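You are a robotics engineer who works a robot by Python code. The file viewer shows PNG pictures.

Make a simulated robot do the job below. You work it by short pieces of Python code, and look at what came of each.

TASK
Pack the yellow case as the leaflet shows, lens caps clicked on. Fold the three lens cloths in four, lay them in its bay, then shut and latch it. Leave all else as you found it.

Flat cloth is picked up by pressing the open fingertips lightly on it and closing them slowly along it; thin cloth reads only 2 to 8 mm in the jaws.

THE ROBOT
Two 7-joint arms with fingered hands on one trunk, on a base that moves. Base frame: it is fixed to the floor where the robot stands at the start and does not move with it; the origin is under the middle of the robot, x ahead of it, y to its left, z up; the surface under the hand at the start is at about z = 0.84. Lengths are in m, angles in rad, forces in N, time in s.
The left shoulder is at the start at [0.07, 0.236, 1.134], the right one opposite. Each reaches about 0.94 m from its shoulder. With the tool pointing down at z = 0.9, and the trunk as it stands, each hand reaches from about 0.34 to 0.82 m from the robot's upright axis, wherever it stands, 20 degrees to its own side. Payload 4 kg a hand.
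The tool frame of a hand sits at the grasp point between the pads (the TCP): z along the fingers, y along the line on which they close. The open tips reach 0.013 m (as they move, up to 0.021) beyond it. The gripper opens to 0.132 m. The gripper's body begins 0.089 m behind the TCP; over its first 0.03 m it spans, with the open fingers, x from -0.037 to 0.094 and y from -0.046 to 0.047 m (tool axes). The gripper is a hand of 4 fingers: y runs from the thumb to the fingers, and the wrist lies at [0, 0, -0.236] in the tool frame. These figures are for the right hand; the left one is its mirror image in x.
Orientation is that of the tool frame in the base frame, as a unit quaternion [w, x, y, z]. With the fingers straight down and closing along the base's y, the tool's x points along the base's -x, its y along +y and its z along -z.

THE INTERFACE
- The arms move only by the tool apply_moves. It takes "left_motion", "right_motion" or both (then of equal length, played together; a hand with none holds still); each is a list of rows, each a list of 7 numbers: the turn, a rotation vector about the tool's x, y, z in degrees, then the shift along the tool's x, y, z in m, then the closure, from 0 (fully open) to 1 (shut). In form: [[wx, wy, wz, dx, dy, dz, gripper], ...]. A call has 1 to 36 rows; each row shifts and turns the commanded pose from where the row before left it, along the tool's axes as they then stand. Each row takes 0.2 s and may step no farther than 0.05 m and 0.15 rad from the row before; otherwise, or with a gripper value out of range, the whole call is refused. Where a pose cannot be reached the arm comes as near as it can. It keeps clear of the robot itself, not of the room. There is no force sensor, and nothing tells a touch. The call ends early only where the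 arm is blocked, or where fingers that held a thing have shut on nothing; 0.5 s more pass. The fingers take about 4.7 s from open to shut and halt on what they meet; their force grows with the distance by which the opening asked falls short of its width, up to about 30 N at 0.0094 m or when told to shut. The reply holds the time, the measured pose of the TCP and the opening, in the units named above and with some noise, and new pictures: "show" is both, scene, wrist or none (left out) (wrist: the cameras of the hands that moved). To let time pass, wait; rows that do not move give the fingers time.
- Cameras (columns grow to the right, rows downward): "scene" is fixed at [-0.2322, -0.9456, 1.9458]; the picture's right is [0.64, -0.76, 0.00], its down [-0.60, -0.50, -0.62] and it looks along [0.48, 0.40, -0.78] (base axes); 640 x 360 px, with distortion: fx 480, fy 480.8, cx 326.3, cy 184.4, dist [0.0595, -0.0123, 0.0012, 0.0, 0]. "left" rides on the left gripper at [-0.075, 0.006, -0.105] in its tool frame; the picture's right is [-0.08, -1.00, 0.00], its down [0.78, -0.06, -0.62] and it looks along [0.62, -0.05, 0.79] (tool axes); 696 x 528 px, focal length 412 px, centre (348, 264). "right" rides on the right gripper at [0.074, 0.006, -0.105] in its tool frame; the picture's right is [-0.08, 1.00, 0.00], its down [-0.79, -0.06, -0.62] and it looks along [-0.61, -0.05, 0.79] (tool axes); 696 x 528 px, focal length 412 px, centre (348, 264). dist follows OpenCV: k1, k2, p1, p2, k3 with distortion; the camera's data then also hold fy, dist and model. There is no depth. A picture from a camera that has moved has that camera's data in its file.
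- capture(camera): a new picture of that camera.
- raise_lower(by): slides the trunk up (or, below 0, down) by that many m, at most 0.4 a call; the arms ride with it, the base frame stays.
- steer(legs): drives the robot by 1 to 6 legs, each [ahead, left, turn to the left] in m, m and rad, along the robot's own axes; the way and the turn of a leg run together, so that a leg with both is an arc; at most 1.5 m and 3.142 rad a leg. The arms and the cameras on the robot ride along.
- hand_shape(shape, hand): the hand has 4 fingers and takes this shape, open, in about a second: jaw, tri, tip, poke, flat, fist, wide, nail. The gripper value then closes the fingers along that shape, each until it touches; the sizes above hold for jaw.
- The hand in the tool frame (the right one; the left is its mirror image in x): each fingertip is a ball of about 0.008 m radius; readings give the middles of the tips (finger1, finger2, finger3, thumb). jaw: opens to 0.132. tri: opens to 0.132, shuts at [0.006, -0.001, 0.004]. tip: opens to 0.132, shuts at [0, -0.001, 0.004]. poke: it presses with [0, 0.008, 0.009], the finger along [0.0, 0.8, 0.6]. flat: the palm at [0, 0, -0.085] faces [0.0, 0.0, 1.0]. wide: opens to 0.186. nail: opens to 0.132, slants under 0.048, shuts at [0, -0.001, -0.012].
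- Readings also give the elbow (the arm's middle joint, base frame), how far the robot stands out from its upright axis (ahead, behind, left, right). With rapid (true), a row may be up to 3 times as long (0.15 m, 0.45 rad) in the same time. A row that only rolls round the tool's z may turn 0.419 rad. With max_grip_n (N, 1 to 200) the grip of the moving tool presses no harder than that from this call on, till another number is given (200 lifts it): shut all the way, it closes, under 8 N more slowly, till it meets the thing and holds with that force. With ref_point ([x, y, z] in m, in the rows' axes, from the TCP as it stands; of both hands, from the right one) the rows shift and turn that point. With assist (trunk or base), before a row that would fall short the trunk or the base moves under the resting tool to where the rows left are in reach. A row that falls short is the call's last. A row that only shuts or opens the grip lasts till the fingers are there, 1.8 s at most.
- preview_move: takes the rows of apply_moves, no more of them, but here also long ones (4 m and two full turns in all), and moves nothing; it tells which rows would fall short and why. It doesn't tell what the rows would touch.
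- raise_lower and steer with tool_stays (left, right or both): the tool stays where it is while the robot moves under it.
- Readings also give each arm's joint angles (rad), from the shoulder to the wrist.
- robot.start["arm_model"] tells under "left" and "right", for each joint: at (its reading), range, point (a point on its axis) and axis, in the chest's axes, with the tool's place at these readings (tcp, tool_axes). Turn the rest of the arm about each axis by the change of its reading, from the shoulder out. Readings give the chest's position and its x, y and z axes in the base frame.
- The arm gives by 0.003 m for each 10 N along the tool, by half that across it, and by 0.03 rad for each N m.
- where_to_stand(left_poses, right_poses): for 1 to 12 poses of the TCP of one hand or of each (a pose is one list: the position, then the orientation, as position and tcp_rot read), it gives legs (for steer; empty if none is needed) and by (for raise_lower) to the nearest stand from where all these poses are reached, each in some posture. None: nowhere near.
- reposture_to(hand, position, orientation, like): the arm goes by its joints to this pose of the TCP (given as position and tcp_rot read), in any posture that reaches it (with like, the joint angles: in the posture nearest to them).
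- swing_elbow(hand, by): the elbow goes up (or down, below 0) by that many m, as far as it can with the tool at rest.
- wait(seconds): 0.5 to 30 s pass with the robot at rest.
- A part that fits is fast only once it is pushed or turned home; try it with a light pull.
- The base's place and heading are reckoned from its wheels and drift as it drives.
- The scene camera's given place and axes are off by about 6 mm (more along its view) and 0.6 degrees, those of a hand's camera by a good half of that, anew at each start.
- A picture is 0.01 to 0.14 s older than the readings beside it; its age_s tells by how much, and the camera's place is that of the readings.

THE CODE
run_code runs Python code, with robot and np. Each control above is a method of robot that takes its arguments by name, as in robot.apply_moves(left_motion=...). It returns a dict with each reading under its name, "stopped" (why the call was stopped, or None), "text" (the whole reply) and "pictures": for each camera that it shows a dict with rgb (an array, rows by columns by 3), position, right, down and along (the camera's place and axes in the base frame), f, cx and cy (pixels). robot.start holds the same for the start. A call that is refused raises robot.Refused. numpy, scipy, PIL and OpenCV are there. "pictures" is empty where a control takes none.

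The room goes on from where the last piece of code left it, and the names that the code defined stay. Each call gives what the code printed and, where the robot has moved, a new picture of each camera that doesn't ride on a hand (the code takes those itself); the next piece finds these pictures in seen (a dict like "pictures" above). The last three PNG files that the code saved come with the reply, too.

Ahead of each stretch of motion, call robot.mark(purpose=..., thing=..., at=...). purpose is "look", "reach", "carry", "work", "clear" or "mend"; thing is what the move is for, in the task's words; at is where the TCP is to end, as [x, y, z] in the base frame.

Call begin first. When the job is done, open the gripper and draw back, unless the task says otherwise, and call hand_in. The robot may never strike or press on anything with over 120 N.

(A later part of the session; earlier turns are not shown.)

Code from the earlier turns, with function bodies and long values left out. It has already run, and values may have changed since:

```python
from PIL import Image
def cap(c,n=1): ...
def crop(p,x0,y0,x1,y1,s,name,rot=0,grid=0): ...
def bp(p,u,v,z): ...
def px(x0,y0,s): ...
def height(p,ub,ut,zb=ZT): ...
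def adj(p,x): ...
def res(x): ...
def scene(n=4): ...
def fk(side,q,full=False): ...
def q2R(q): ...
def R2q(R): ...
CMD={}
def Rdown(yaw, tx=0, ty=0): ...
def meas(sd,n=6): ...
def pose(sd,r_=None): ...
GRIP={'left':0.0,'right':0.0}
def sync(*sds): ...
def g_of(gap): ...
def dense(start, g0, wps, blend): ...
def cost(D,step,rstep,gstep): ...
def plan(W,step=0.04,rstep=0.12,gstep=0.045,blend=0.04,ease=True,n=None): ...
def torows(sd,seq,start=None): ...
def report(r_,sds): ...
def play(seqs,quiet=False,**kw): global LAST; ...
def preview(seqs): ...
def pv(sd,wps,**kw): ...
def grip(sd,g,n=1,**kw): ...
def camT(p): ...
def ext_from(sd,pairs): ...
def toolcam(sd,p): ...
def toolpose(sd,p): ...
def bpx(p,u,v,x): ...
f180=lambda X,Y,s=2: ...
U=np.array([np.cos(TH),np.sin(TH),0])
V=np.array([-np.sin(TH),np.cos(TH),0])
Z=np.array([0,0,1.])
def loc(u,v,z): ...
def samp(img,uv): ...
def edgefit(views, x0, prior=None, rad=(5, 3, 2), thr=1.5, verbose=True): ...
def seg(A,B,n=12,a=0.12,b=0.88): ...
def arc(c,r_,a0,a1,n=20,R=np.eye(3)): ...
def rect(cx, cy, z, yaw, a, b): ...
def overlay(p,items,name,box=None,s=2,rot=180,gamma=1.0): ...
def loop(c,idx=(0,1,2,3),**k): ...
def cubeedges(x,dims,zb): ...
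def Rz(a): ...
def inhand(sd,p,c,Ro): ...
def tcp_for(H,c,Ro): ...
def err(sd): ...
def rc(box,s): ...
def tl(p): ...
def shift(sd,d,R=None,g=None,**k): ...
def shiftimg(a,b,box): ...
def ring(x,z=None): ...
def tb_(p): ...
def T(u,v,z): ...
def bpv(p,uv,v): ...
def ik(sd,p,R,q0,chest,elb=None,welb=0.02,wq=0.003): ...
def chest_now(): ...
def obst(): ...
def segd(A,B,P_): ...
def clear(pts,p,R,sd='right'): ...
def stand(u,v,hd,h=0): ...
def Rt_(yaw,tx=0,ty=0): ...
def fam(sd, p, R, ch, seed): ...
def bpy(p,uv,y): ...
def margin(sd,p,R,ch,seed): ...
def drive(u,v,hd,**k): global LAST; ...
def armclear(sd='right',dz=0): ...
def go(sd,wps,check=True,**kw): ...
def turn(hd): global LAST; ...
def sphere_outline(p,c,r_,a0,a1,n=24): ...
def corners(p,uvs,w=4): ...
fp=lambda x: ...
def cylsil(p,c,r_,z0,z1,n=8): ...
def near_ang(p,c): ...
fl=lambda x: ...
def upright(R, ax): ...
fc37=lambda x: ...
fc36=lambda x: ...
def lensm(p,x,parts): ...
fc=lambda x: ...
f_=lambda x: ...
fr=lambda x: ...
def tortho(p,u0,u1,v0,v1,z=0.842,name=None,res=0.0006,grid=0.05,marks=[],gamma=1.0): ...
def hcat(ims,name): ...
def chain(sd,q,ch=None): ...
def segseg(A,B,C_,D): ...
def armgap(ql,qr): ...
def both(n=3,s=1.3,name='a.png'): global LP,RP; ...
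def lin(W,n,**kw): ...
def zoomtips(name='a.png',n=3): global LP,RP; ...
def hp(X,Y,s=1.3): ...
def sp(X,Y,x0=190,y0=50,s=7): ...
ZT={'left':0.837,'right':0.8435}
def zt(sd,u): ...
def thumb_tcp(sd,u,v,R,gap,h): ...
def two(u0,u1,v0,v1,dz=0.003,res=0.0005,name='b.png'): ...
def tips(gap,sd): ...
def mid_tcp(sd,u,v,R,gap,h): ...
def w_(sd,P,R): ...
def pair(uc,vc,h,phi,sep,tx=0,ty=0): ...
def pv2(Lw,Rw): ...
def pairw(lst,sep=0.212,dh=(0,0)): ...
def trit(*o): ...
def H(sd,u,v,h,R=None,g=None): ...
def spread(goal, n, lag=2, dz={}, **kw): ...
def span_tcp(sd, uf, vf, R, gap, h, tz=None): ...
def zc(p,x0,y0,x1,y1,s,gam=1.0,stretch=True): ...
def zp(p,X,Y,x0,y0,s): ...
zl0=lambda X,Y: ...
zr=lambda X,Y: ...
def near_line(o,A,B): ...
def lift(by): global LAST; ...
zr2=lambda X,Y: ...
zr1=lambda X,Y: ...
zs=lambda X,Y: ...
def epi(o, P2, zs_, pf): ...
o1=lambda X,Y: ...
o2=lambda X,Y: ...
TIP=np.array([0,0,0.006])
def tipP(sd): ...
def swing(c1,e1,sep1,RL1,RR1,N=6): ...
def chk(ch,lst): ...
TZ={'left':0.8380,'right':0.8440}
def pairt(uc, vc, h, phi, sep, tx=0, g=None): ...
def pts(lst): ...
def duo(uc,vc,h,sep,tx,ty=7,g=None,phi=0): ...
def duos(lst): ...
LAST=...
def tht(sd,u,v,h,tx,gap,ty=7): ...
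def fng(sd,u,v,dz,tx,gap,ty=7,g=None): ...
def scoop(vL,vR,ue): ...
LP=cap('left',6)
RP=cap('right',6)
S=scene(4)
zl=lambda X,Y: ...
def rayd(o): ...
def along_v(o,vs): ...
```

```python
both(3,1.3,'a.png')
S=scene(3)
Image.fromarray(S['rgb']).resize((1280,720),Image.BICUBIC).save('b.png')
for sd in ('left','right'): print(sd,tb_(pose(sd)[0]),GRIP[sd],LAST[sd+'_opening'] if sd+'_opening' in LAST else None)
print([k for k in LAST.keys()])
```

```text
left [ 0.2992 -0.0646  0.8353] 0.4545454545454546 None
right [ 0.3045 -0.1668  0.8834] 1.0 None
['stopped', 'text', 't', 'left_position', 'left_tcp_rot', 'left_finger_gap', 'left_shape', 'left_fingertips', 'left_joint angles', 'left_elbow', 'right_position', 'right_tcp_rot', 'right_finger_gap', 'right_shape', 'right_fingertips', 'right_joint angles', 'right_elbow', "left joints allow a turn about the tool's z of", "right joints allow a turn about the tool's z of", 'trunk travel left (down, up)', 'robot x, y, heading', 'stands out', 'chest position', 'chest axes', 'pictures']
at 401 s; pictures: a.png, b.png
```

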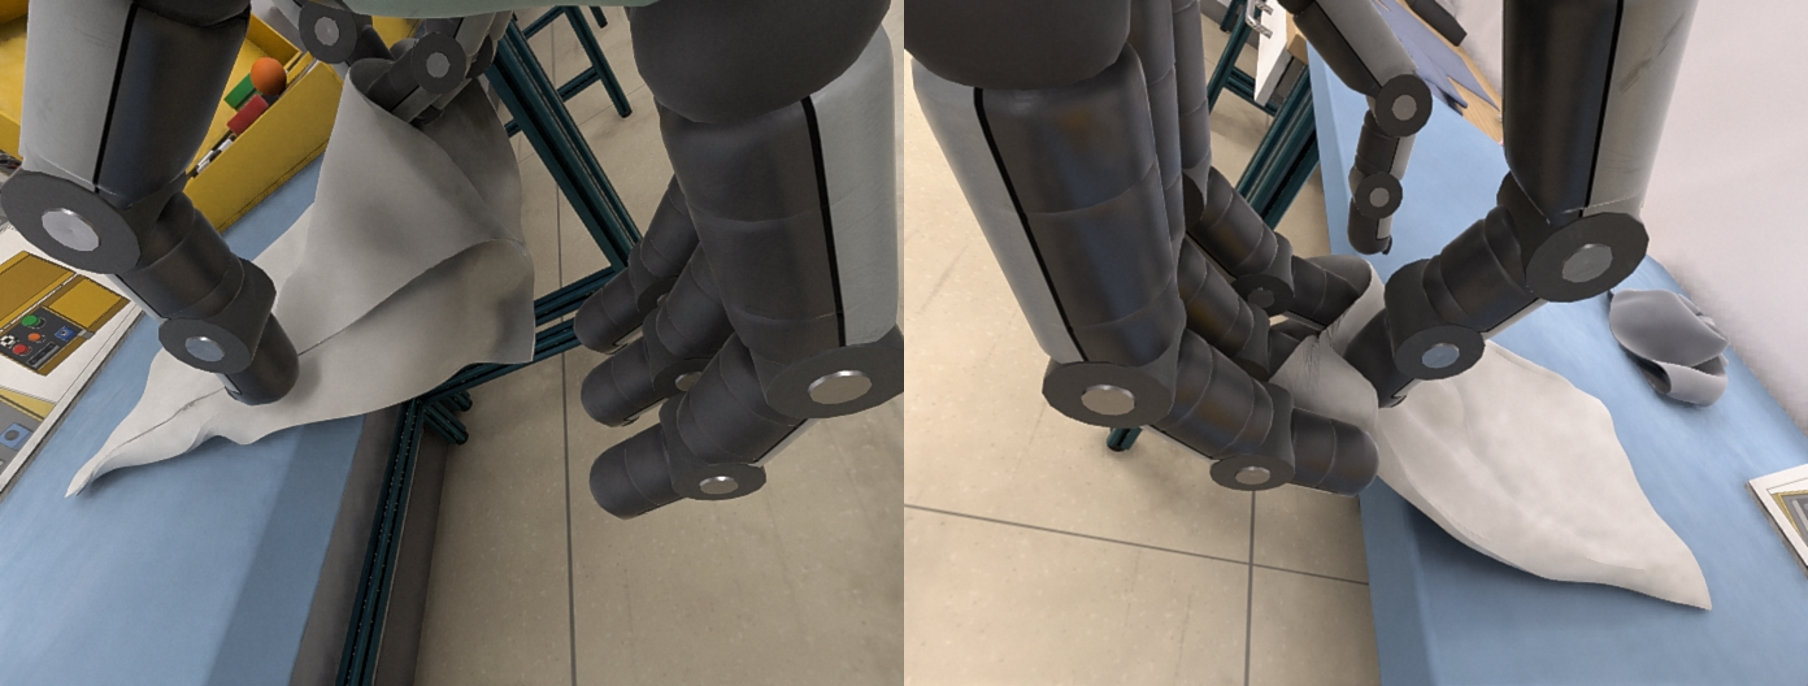

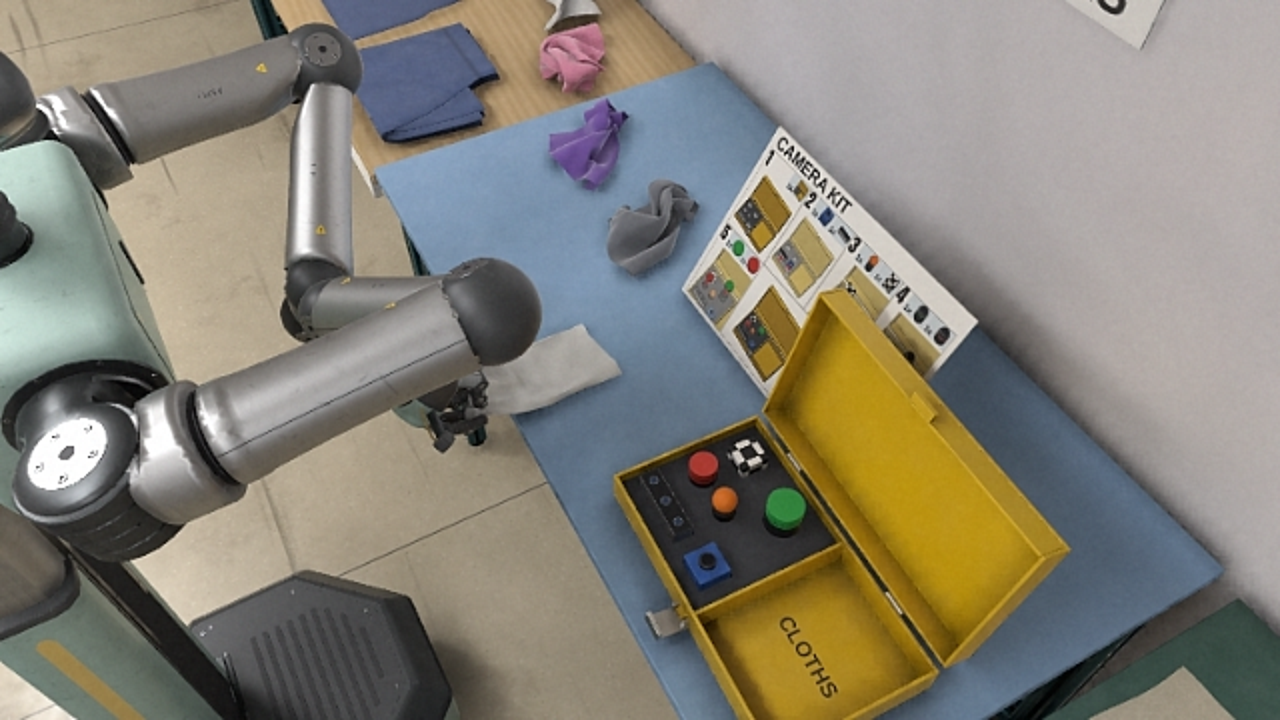

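```python
robot.mark(purpose='reach',thing='white lens cloth',at=[float(x) for x in fng('left',0.312,-0.075,-0.018,44,0.07)[0]])
LP0=LP
Lw=[fng('left',0.272,-0.068,-0.049,42,0.085),fng('left',0.312,-0.070,-0.047,45,0.085),fng('left',0.312,-0.074,-0.018,44,0.07)]
pR,RR_=CMD['right']
Rw=[(pR,RR_,None),(pR,RR_,None),(pR-0.012*Z,RR_,None)]
r=go(None,(Lw,Rw),step=0.012)
both(3,1.3,'a.png')
```

```text
left at [ 0.2906 -0.1898  0.8538] err mm [-0.  -0.3  0.4] rot err deg [-0.17  0.15  0.11] gap 0.0728 q [1.672, 0.14, -2.225, 2.203, -1.265, -1.021, 0.56]
right at [ 0.2233 -0.2659  0.8711] err mm [-0.7 -0.5  0.4] rot err deg [-0.1   0.24  0.11] gap 0.0003 q [1.756, 0.148, -2.157, 2.3, -1.267, -0.82, 0.593]
t 403.2 chest [-0.1689, -0.0641, 1.2394] stopped: None
at 403 s; pictures: scene, a.png
```

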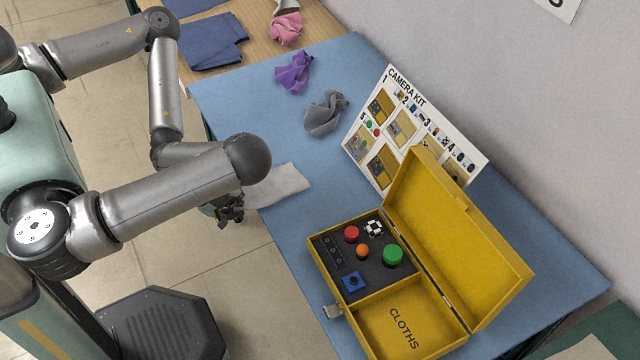

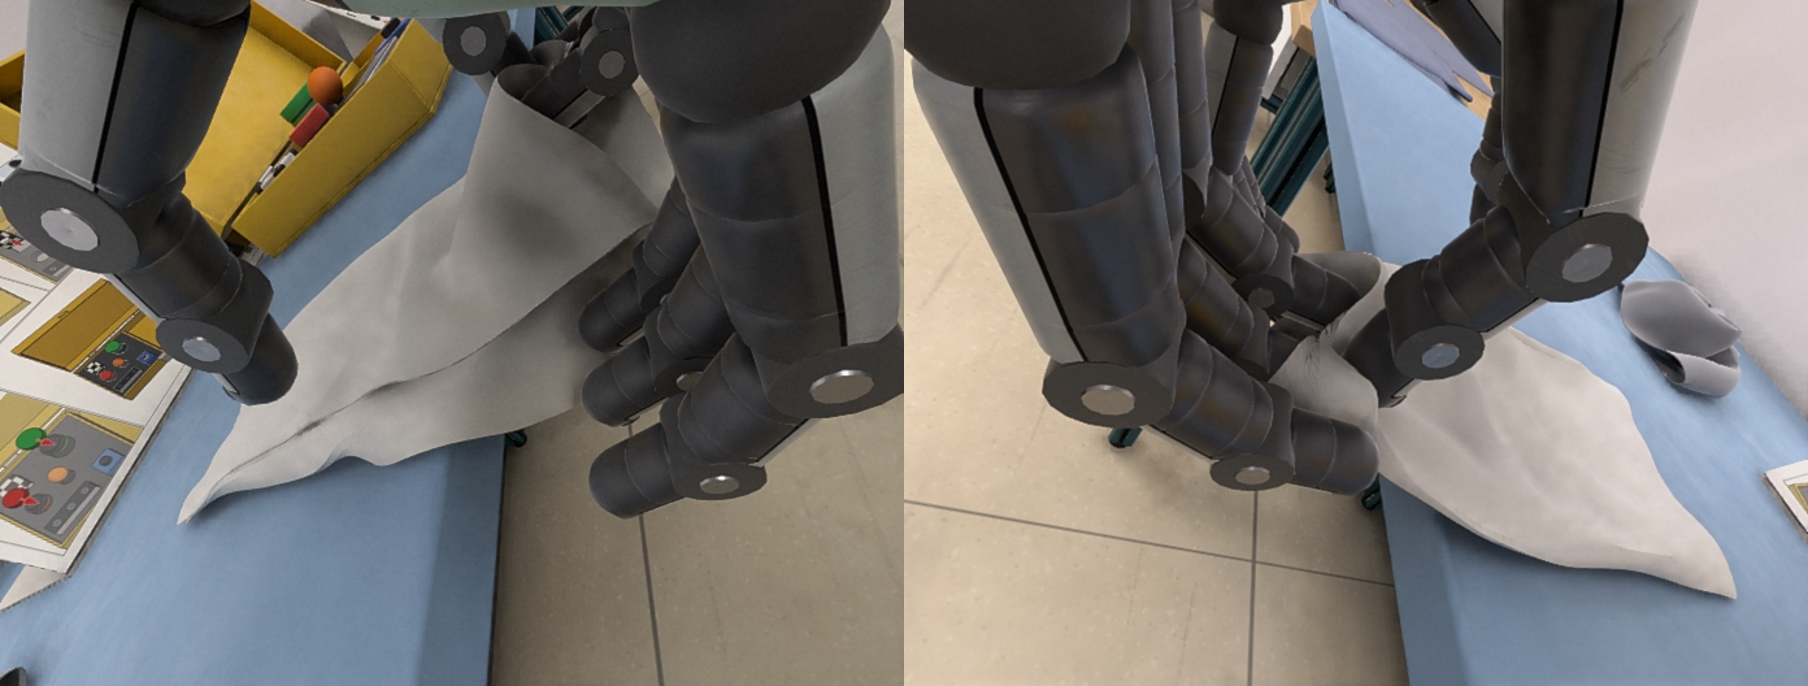

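```python
print(tb_(LP0['position']),tb_(LP['position']))
def o0(X,Y): return (LP0,)+tuple(f180(X,Y,1.3))
print('far tip',trit(o0(68,497),hp(178,523)))
print('bump',trit(o0(250,442),hp(380,465)))
print('upper bend',trit(o0(490,243),hp(650,222)))
for X,Y in [(532,360),(480,364),(440,385),(400,402),(340,420)]:
    print((X,Y),along_v(o0(X,Y),[-0.05,-0.07,-0.09,-0.11,-0.13]))
for X,Y in [(580,406),(500,432),(440,445)]:
    print((X,Y),along_v(hp(X,Y),[-0.05,-0.07,-0.09,-0.11,-0.13]))
a=zc(LP0,150,100,560,420,2.3,0.8); b=zc(LP,200,100,610,420,2.3,0.8); hcat([a,b],'a.png')
p,R=pose('left'); print([np.round(tb_(p+R@np.array(t)),3) for t in LAST['left_fingertips']])
```

```text
[0.2333 0.0223 0.9043] [0.266  0.0143 0.9163]
far tip (array([ 0.5359, -0.087 ,  0.8383]), array([0.0002, 0.0002]))
bump (array([ 0.3946, -0.0765,  0.8295]), array([0.0005, 0.0005]))
upper bend (array([ 0.2927, -0.1134,  0.8331]), array([0.0004, 0.0004]))
(532, 360) [[0.274, -0.05, 0.839], [0.285, -0.07, 0.822], [0.296, -0.09, 0.804], [0.307, -0.11, 0.786], [0.318, -0.13, 0.768]]
(480, 364) [[0.283, -0.05, 0.844], [0.297, -0.07, 0.827], [0.311, -0.09, 0.81], [0.324, -0.11, 0.793], [0.338, -0.13, 0.777]]
(440, 385) [[0.294, -0.05, 0.843], [0.311, -0.07, 0.826], [0.328, -0.09, 0.809], [0.344, -0.11, 0.792], [0.361, -0.13, 0.775]]
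(400, 402) [[0.305, -0.05, 0.843], [0.325, -0.07, 0.826], [0.345, -0.09, 0.809], [0.365, -0.11, 0.792], [0.385, -0.13, 0.775]]
(340, 420) [[0.322, -0.05, 0.845], [0.347, -0.07, 0.828], [0.372, -0.09, 0.812], [0.396, -0.11, 0.795], [0.421, -0.13, 0.779]]
(580, 406) [[0.309, -0.05, 0.847], [0.322, -0.07, 0.826], [0.335, -0.09, 0.804], [0.348, -0.11, 0.783], [0.361, -0.13, 0.761]]
(500, 432) [[0.326, -0.05, 0.849], [0.345, -0.07, 0.828], [0.364, -0.09, 0.807], [0.383, -0.11, 0.786], [0.401, -0.13, 0.765]]
(440, 445) [[0.34, -0.05, 0.853], [0.363, -0.07, 0.833], [0.386, -0.09, 0.813], [0.409, -0.11, 0.793], [0.432, -0.13, 0.773]]
[array([ 0.312, -0.052,  0.817]), array([ 0.312, -0.074,  0.82 ]), array([ 0.311, -0.097,  0.821]), array([ 0.375, -0.07 ,  0.882])]
at 403 s; pictures: a.png
```

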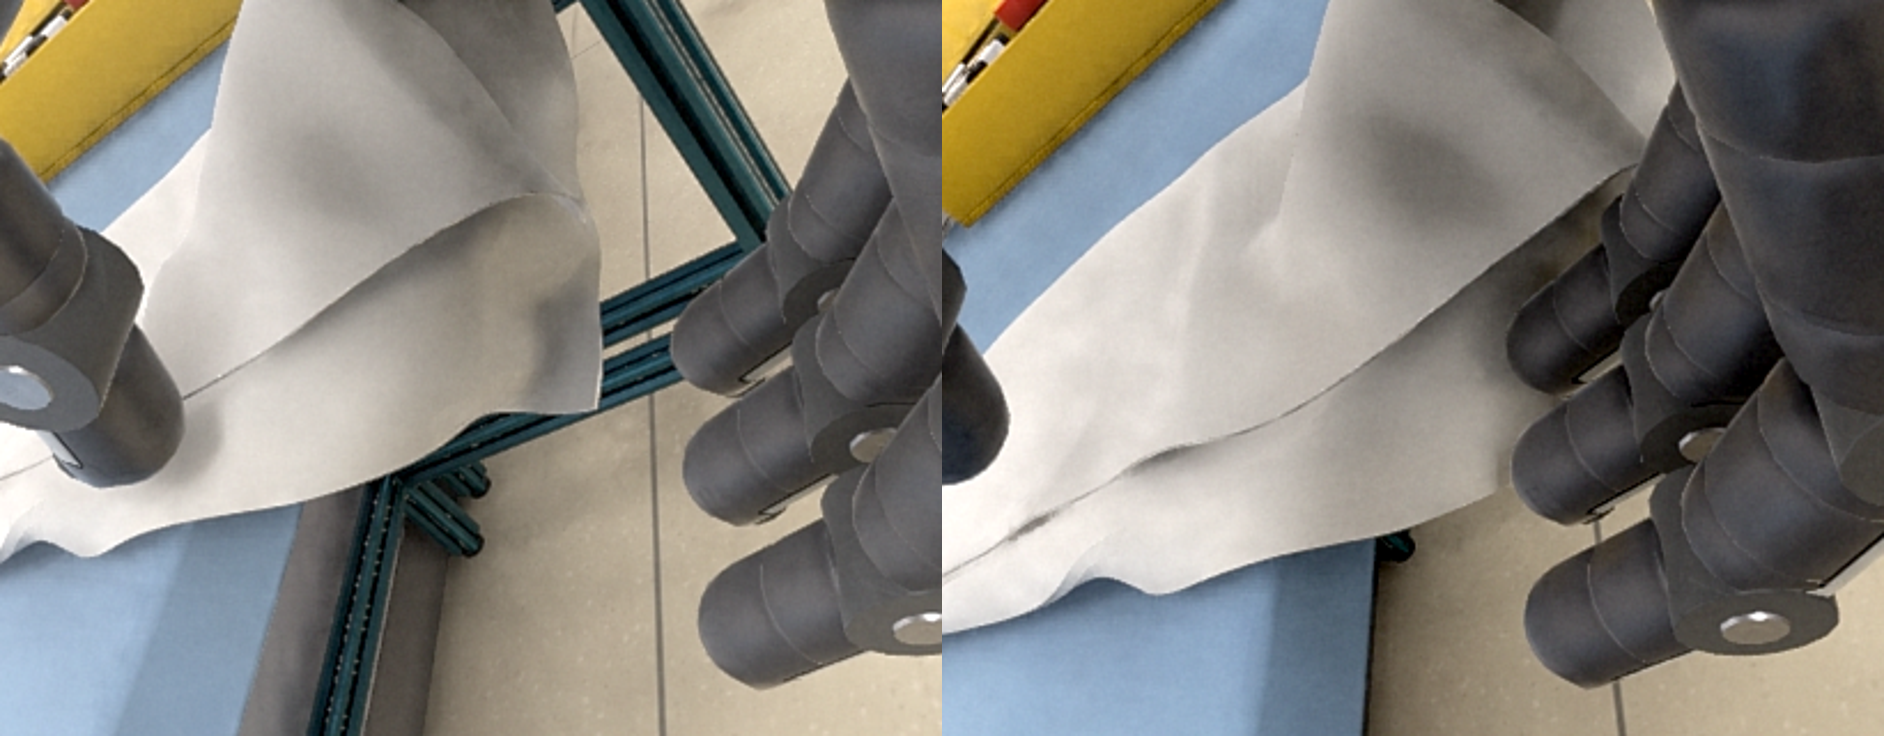

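```python
two(0.33,0.60,-0.26,-0.02,0.002,0.0004,'b.png')
S=scene(4)
tortho(S,0.25,0.62,-0.30,0.0,0.843,'c.png',0.0005)
print(ZT,TZ,TIP)
```

```text
{'left': 0.837, 'right': 0.8435} {'left': 0.838, 'right': 0.844} [0.    0.    0.006]
at 403 s; pictures: b.png, c.png
```

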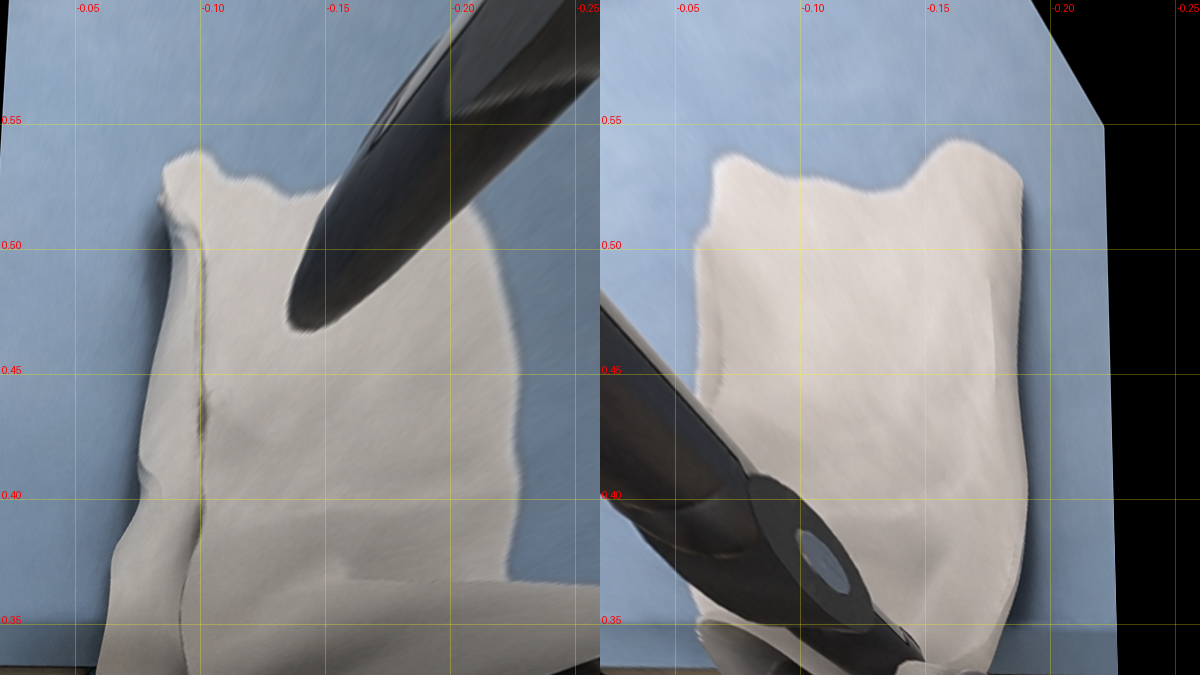

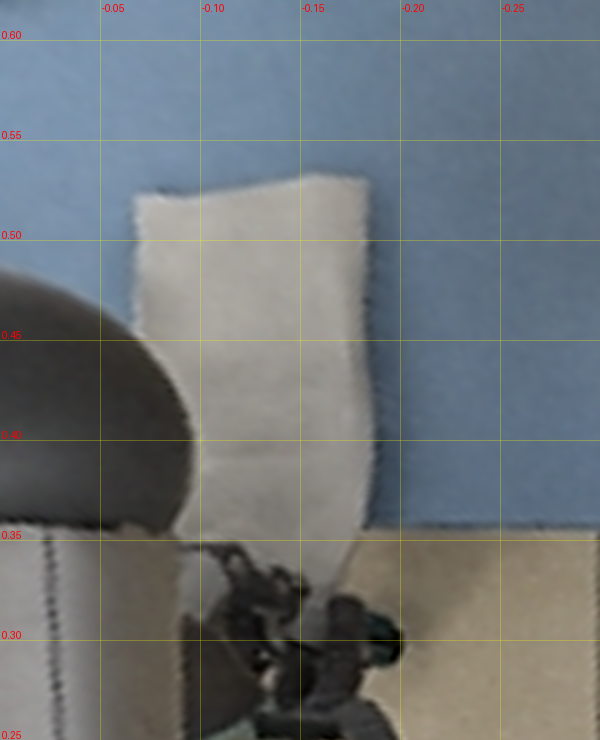

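```python
for sep in (0.08,0.072,0.065):
  for ty in (14,22):
    L=(T(0.305,-0.167+sep,TZ['left']+0.012),Rt_(90,tx=38,ty=ty),0.95); Rr=(T(0.305,-0.167,TZ['right']+0.012),Rt_(90,tx=38,ty=-ty),None)
    t=pv2([L],[Rr]); print(sep,ty,t[:300])
print(np.round([Rt_(90,tx=38,ty=20)[:,2]@e for e in (U,V,Z)],3))
```

```text
0.08 14 every row is in reach
left fingertips at the last pose, as now bent (base frame): [[0.231, -0.164, 0.814], [0.222, -0.184, 0.82], [0.212, -0.205, 0.824], [0.289, -0.203, 0.875]]
right fingertips at the last pose, as now bent (base frame): [[0.216, -0.286, 0.846], [0.219, -0.262, 0.845], [0.23, -0.24
0.08 22 every row is in reach
left fingertips at the last pose, as now bent (base frame): [[0.23, -0.168, 0.812], [0.221, -0.187, 0.821], [0.21, -0.206, 0.828], [0.29, -0.202, 0.875]]
right fingertips at the last pose, as now bent (base frame): [[0.217, -0.285, 0.843], [0.219, -0.261, 0.845], [0.229, -0.243
0.072 14 every row is in reach
left fingertips at the last pose, as now bent (base frame): [[0.228, -0.171, 0.815], [0.219, -0.191, 0.82], [0.209, -0.212, 0.824], [0.286, -0.21, 0.875]]
right fingertips at the last pose, as now bent (base frame): [[0.216, -0.286, 0.846], [0.219, -0.262, 0.845], [0.23, -0.243
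0.072 22 every row is in reach
left fingertips at the last pose, as now bent (base frame): [[0.227, -0.175, 0.812], [0.217, -0.194, 0.821], [0.207, -0.213, 0.828], [0.287, -0.209, 0.875]]
right fingertips at the last pose, as now bent (base frame): [[0.217, -0.285, 0.843], [0.219, -0.261, 0.845], [0.229, -0.
0.065 14 every row is in reach
left fingertips at the last pose, as now bent (base frame): [[0.225, -0.178, 0.815], [0.216, -0.199, 0.82], [0.206, -0.219, 0.824], [0.284, -0.217, 0.875]]
right fingertips at the last pose, as now bent (base frame): [[0.216, -0.286, 0.846], [0.219, -0.262, 0.845], [0.23, -0.24
0.065 22 every row is in reach
left fingertips at the last pose, as now bent (base frame): [[0.225, -0.182, 0.812], [0.215, -0.201, 0.821], [0.204, -0.22, 0.828], [0.284, -0.216, 0.875]]
right fingertips at the last pose, as now bent (base frame): [[0.217, -0.285, 0.843], [0.219, -0.261, 0.845], [0.229, -0.2
[ 0.603 -0.317 -0.732]
at 403 s; pictures: scene
```

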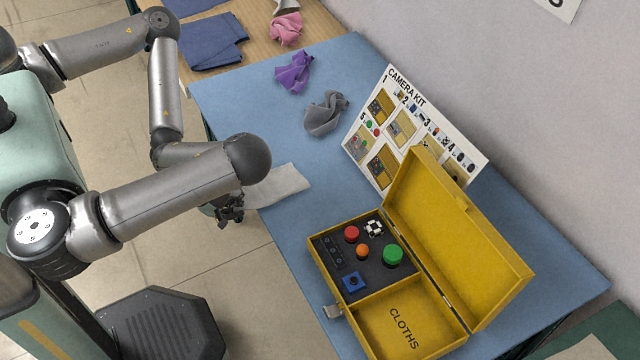

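```python
robot.mark(purpose='mend',thing='white lens cloth',at=[float(x) for x in fng('left',0.33,-0.097,-0.07,50,0.11,14)[0]])
LP1=LP
Lw=[fng('left',0.268,-0.078,-0.026,46,0.09,10),fng('left',0.268,-0.095,-0.072,50,0.11,14)]
pR,RR_=CMD['right']; R14=Rt_(90,tx=36,ty=-14)
Rw=[(pR,RR_,None),(pR,R14,None)]
r=go(None,(Lw,Rw),step=0.015)
both(3,1.3,'a.png')
```

```text
left at [ 0.2525 -0.1921  0.8172] err mm [ 0.  -0.1  0.4] rot err deg [-0.36 -0.09 -0.21] gap 0.109 q [1.642, -0.311, -2.56, 2.175, -1.484, -1.178, 1.337]
right at [ 0.223  -0.2646  0.8703] err mm [-1.   0.8 -0.4] rot err deg [-0.13  0.15 -0.26] gap 0.0003 q [1.737, 0.332, -2.161, 2.354, -1.038, -0.922, 0.316]
t 406.0 chest [-0.1693, -0.0645, 1.2329] stopped: None
at 406 s; pictures: scene, a.png
```

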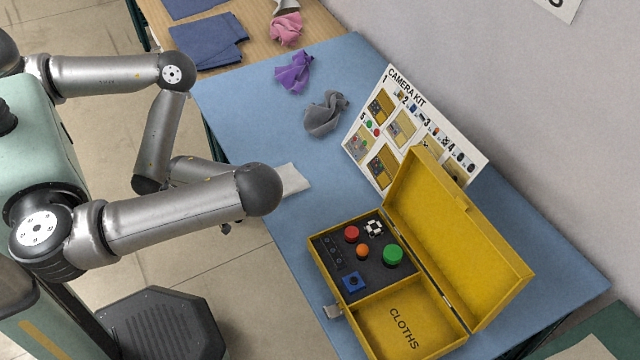

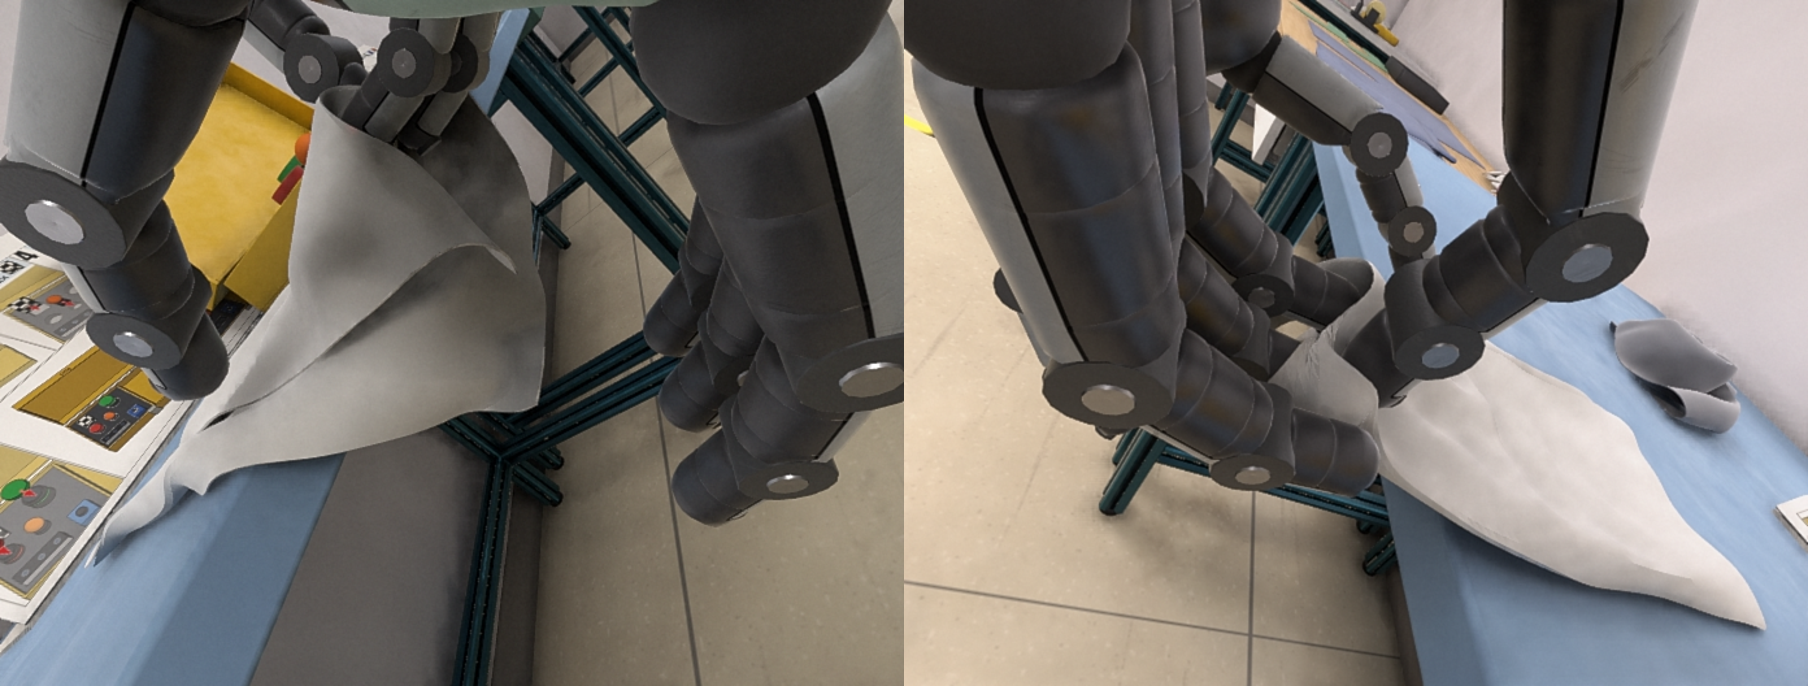

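```python
print(tb_(LP0['position']),tb_(LP['position']))
print('lower corner',trit(o0(532,360),hp(538,405)))
print('upper corner',trit(o0(525,258),hp(515,272)))
print('bump',trit(o0(250,442),hp(203,493)))
print(along_v(hp(538,405),[-0.07,-0.09,-0.11,-0.13]))
print(along_v(hp(515,272),[-0.07,-0.09,-0.11,-0.13]))
p,R=pose('left'); print([np.round(tb_(p+R@np.array(t)),3) for t in LAST['left_fingertips']])
```

```text
[0.2333 0.0223 0.9043] [0.2291 0.0067 0.8618]
lower corner (array([ 0.3106, -0.1109,  0.7813]), array([0.0031, 0.0031]))
upper corner (array([ 0.2969, -0.1353,  0.8084]), array([0.0011, 0.0011]))
bump (array([ 0.3706, -0.0632,  0.8408]), array([0.0008, 0.0008]))
[[0.284, -0.07, 0.807], [0.299, -0.09, 0.793], [0.313, -0.11, 0.779], [0.328, -0.13, 0.765]]
[[0.266, -0.07, 0.833], [0.276, -0.09, 0.825], [0.286, -0.11, 0.817], [0.296, -0.13, 0.81]]
[array([ 0.271, -0.074,  0.762]), array([ 0.268, -0.095,  0.766]), array([ 0.267, -0.118,  0.772]), array([ 0.349, -0.082,  0.863])]
at 406 s; pictures: none, as the robot has not moved
```

```python
robot.mark(purpose='reach',thing='white lens cloth',at=[float(x) for x in fng('left',0.322,-0.097,-0.010,46,0.07,14)[0]])
Lw=[fng('left',0.334,-0.108,-0.076,50,0.11,14),fng('left',0.334,-0.106,-0.040,49,0.09,14),fng('left',0.322,-0.097,-0.010,46,0.07,14)]
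pR,RR_=CMD['right']
Rw=[(pR,RR_,None),(pR-0.005*Z,RR_,None),(pR-0.020*Z,RR_,None)]
r=go(None,(Lw,Rw),step=0.012)
both(3,1.3,'a.png')
```

```text
left at [ 0.2909 -0.2113  0.862 ] err mm [-0.7  0.4  0. ] rot err deg [-0.09 -0.    0.02] gap 0.0693 q [1.737, 0.194, -2.281, 2.231, -0.956, -1.094, 0.347]
right at [ 0.2231 -0.2648  0.8506] err mm [-0.9  0.6 -0.1] rot err deg [-0.13  0.15 -0.26] gap 0.0003 q [1.686, 0.34, -2.192, 2.318, -0.969, -0.967, 0.234]
t 410.1 chest [-0.1689, -0.0643, 1.233] stopped: None
at 410 s; pictures: scene, a.png
```

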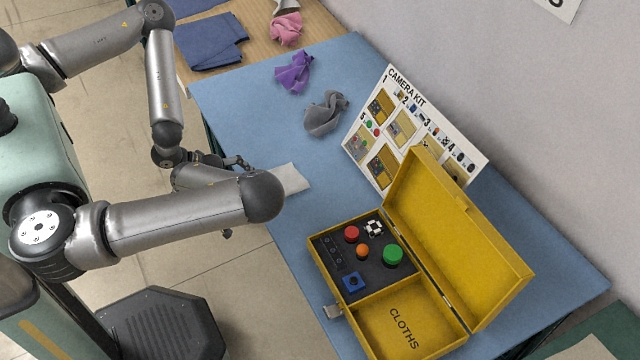

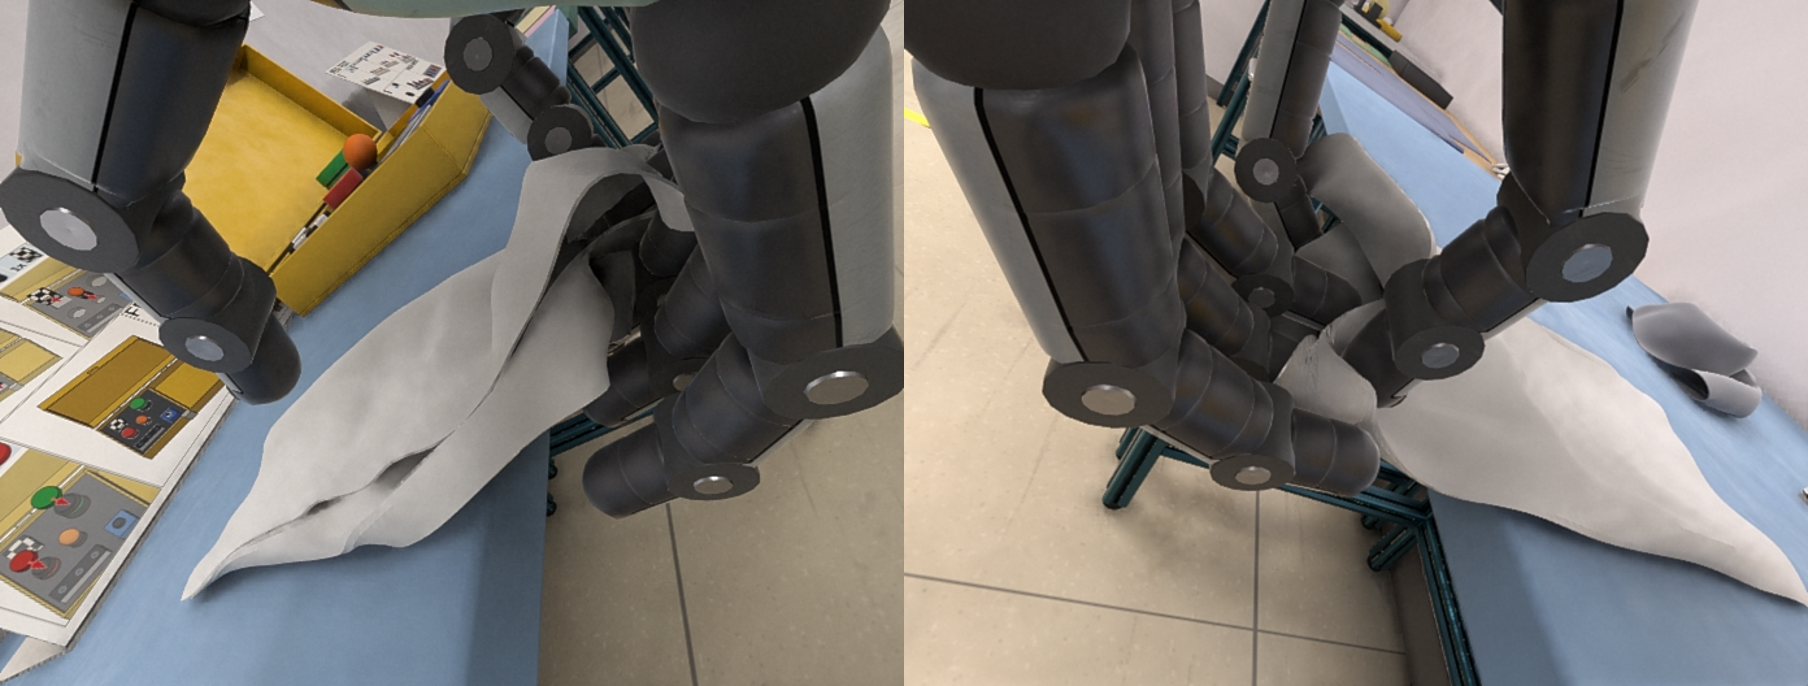

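```python
a=zc(LP,330,80,600,420,3.2,0.65); b=zc(RP,230,60,500,400,3.2,0.65); hcat([a,b],'a.png')
p,R=pose('left'); print([np.round(tb_(p+R@np.array(t)),3) for t in LAST['left_fingertips']])
```

```text
[array([ 0.324, -0.074,  0.824]), array([ 0.321, -0.097,  0.828]), array([ 0.319, -0.12 ,  0.833]), array([ 0.381, -0.089,  0.891])]
at 410 s; pictures: a.png
```

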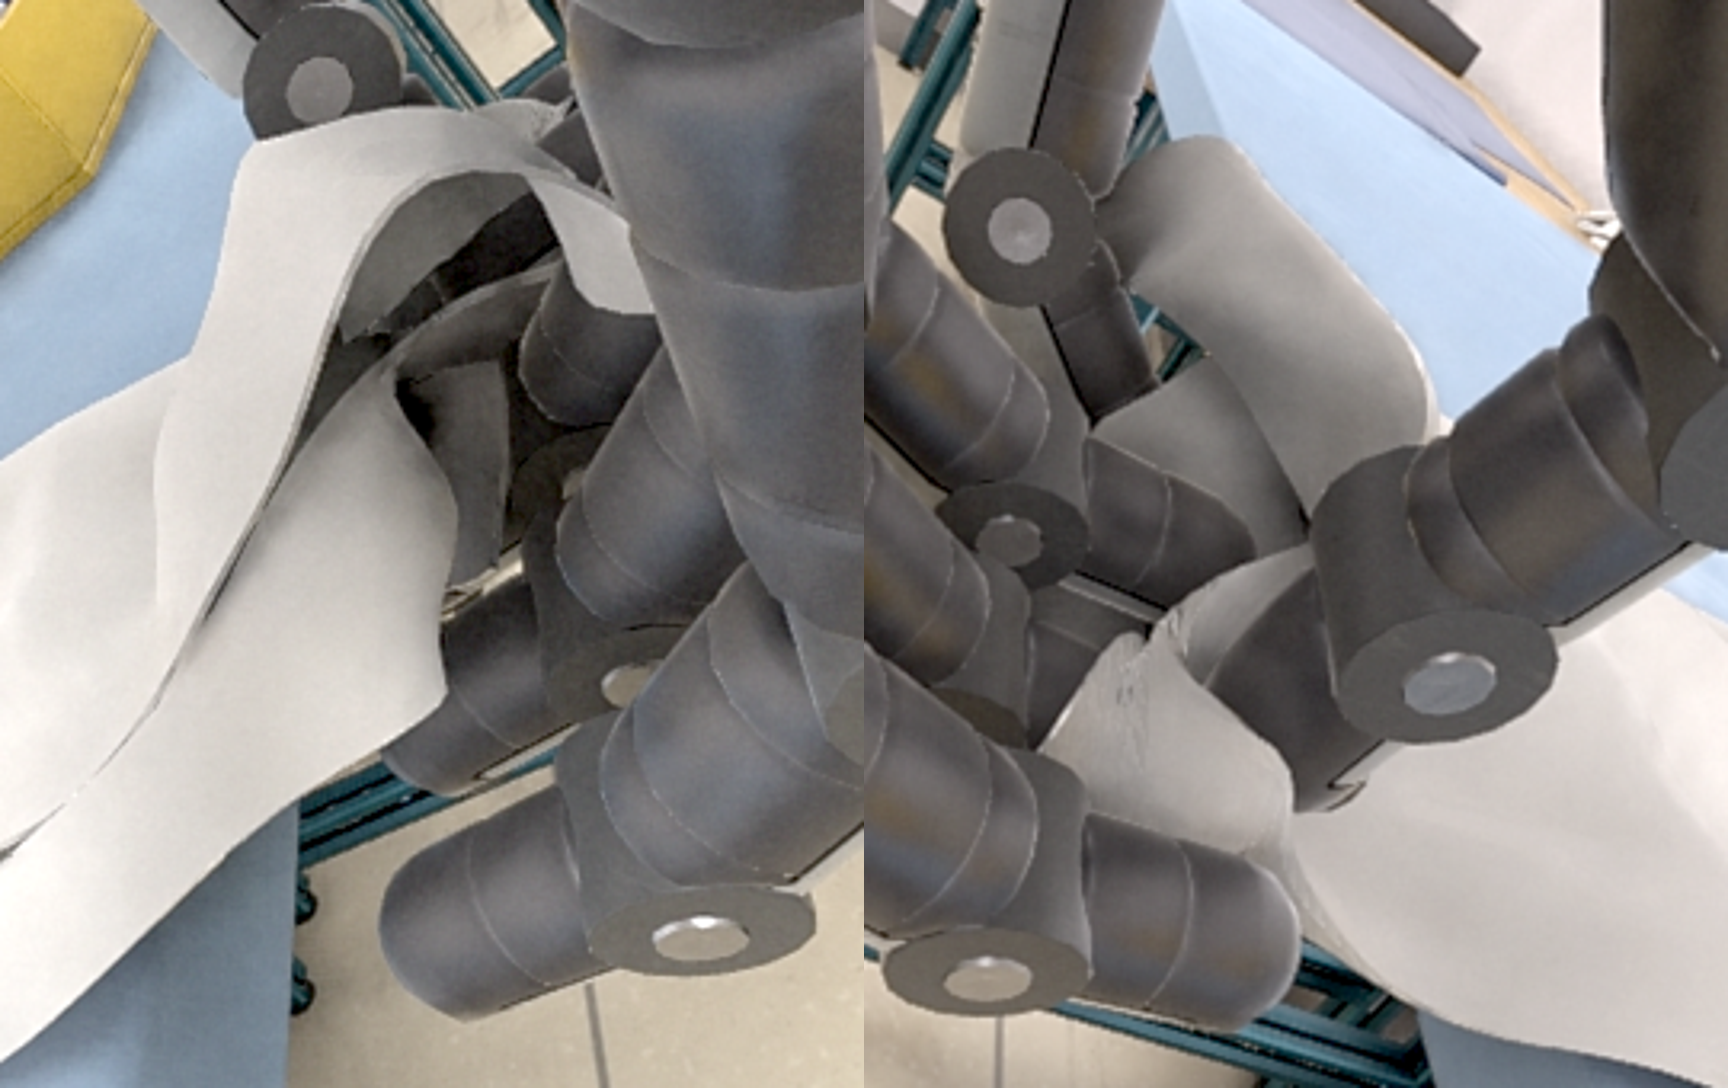

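```python
LP2=LP
robot.mark(purpose='reach',thing='white lens cloth',at=[float(x) for x in fng('left',0.298,-0.097,-0.004,44,0.05,14)[0]])
r=go('left',[fng('left',0.300,-0.097,-0.004,45,0.06,14)],step=0.008)
both(3,1.3,'b.png')
a=zc(LP,300,80,570,420,3.2,0.65); b=zc(RP,230,60,500,400,3.2,0.65); hcat([a,b],'a.png')
```

```text
left at [ 0.2681 -0.2027  0.8643] err mm [-0.   0.5  0.3] rot err deg [-0.1   0.33 -0.01] gap 0.0592 q [1.693, 0.157, -2.229, 2.281, -1.18, -1.114, 0.557]
t 411.6 chest [-0.1689, -0.064, 1.233] stopped: None
at 412 s; pictures: scene, b.png, a.png
```

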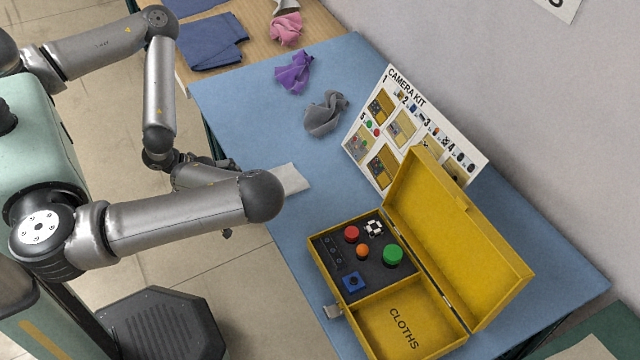

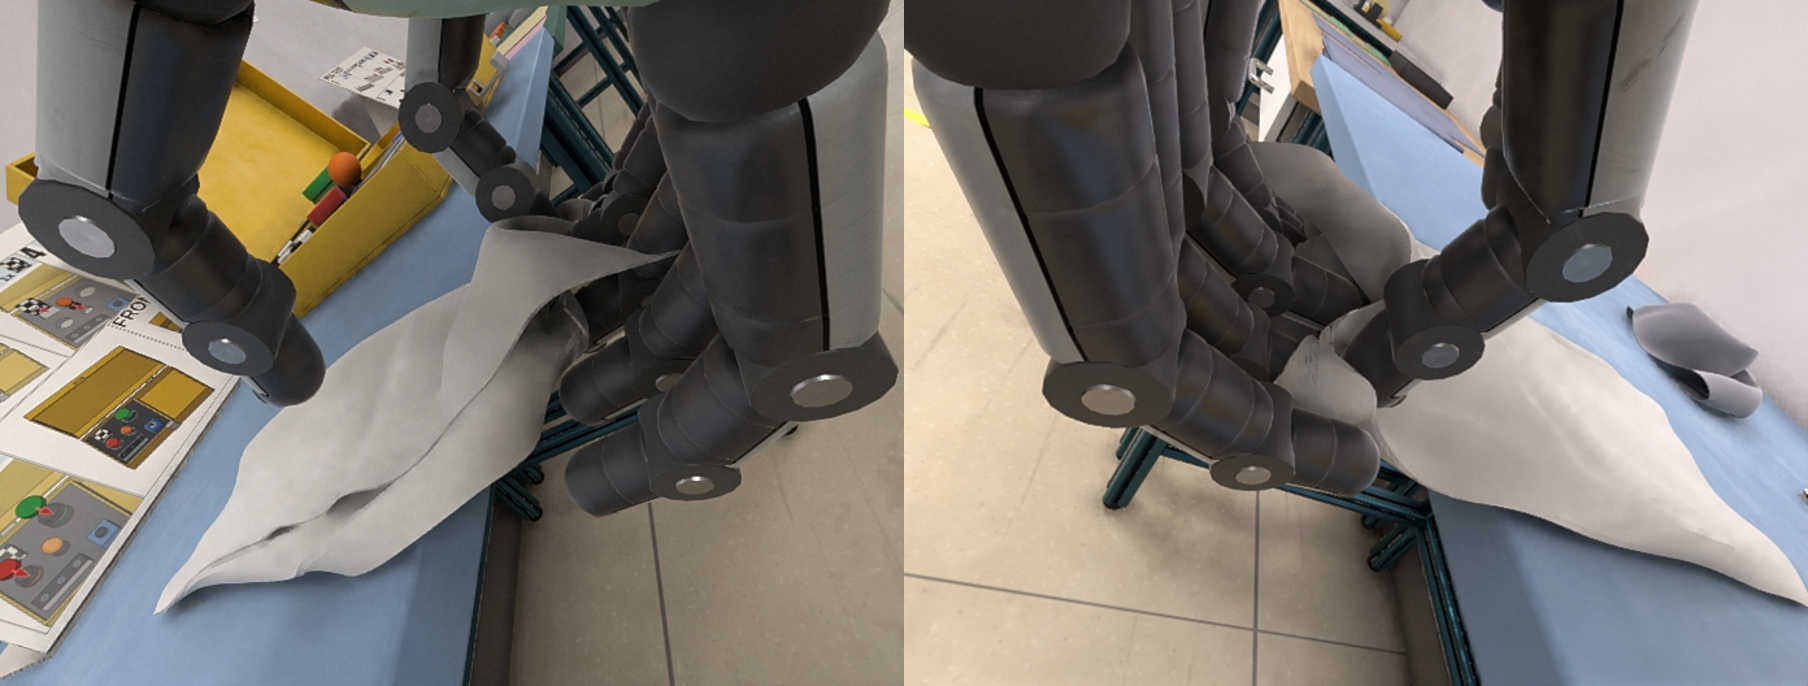

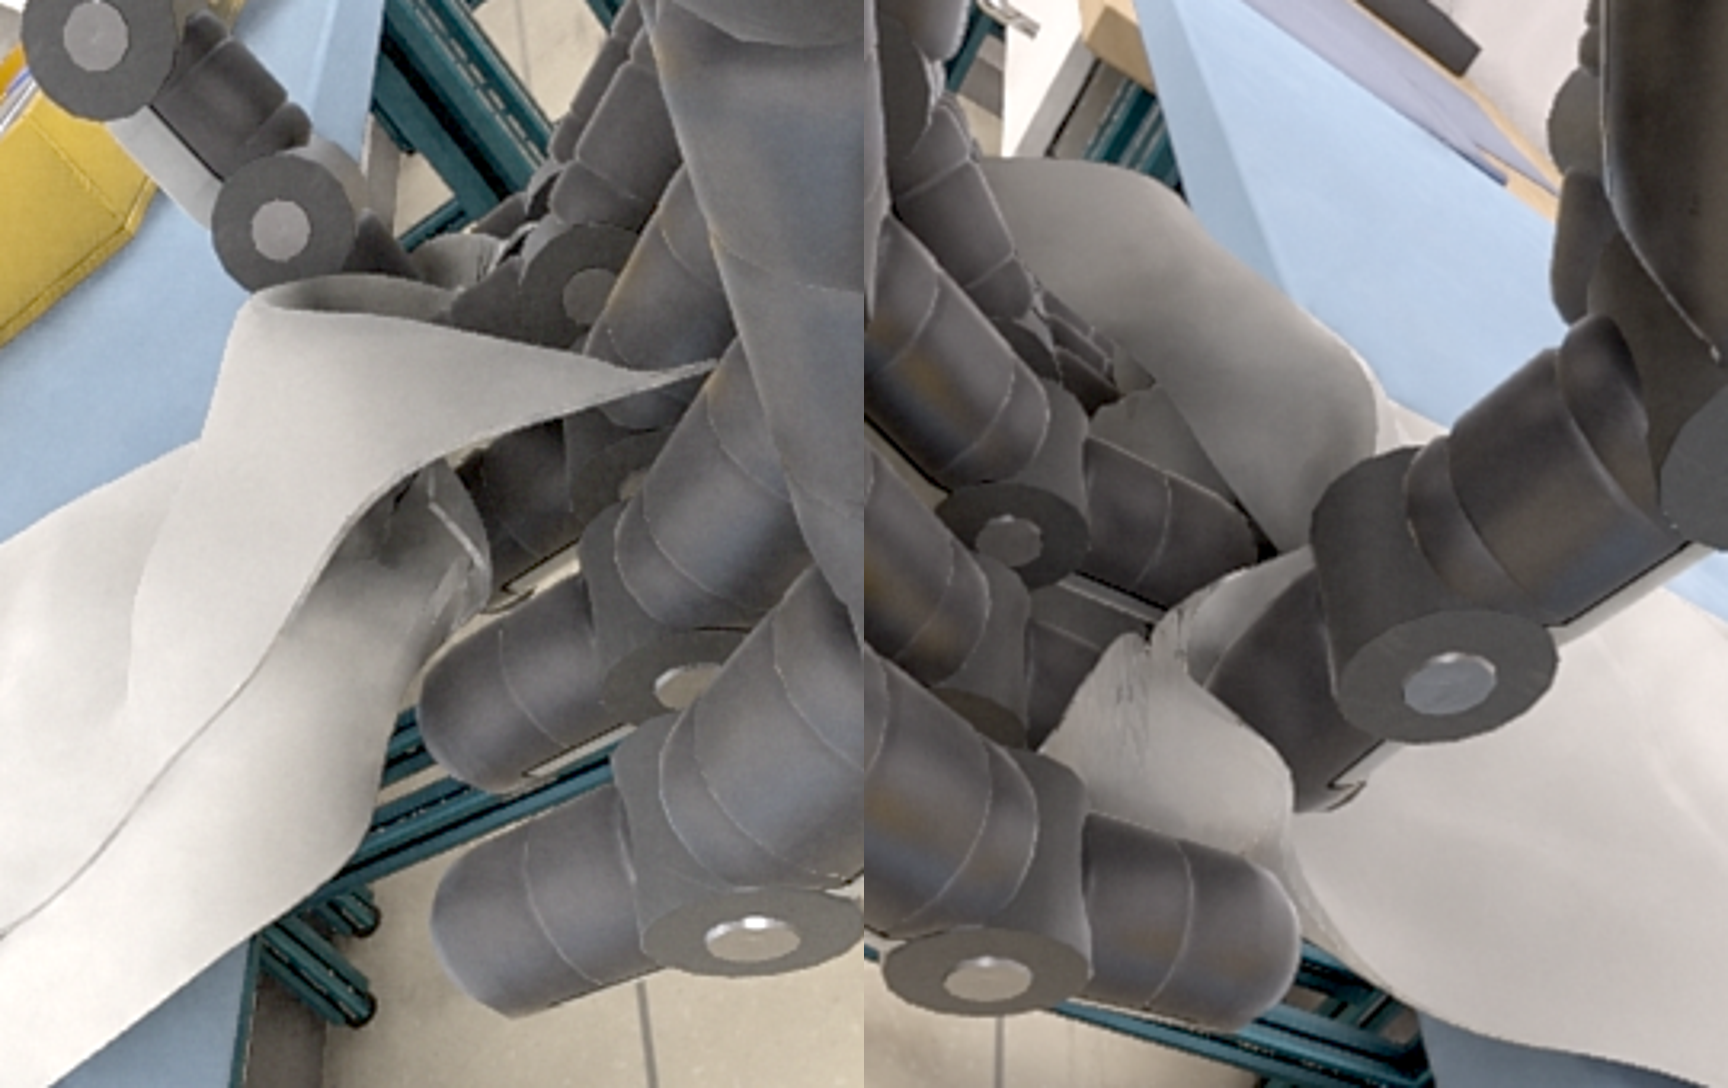

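```python
robot.mark(purpose='mend',thing='white lens cloth',at=[float(x) for x in T(0.30,-0.03,0.90)])
pR,RR_=CMD['right']
Lw=[fng('left',0.270,-0.080,-0.012,44,0.06,14),(T(0.30,-0.03,0.90),Rt_(90,tx=25,ty=10),g_of(0.05))]
Rw=[(pR+0.012*Z,RR_,None),(pR+0.028*Z-0.004*U,RR_,None)]
r=go(None,(Lw,Rw),step=0.02)
both(3,1.3,'a.png')
```

```text
left at [ 0.268  -0.1364  0.9001] err mm [-0.8  0.1  0.1] rot err deg [-0.08  0.07  0.06] gap 0.0499 q [1.908, 0.515, -2.136, 2.4, -1.0, -0.541, 0.18]
right at [ 0.2198 -0.2633  0.8787] err mm [-0.5  0.6  0. ] rot err deg [-0.22  0.09 -0.23] gap 0.0003 q [1.751, 0.325, -2.143, 2.377, -1.082, -0.909, 0.367]
t 413.3 chest [-0.1687, -0.0639, 1.2334] stopped: None
at 414 s; pictures: scene, a.png
```

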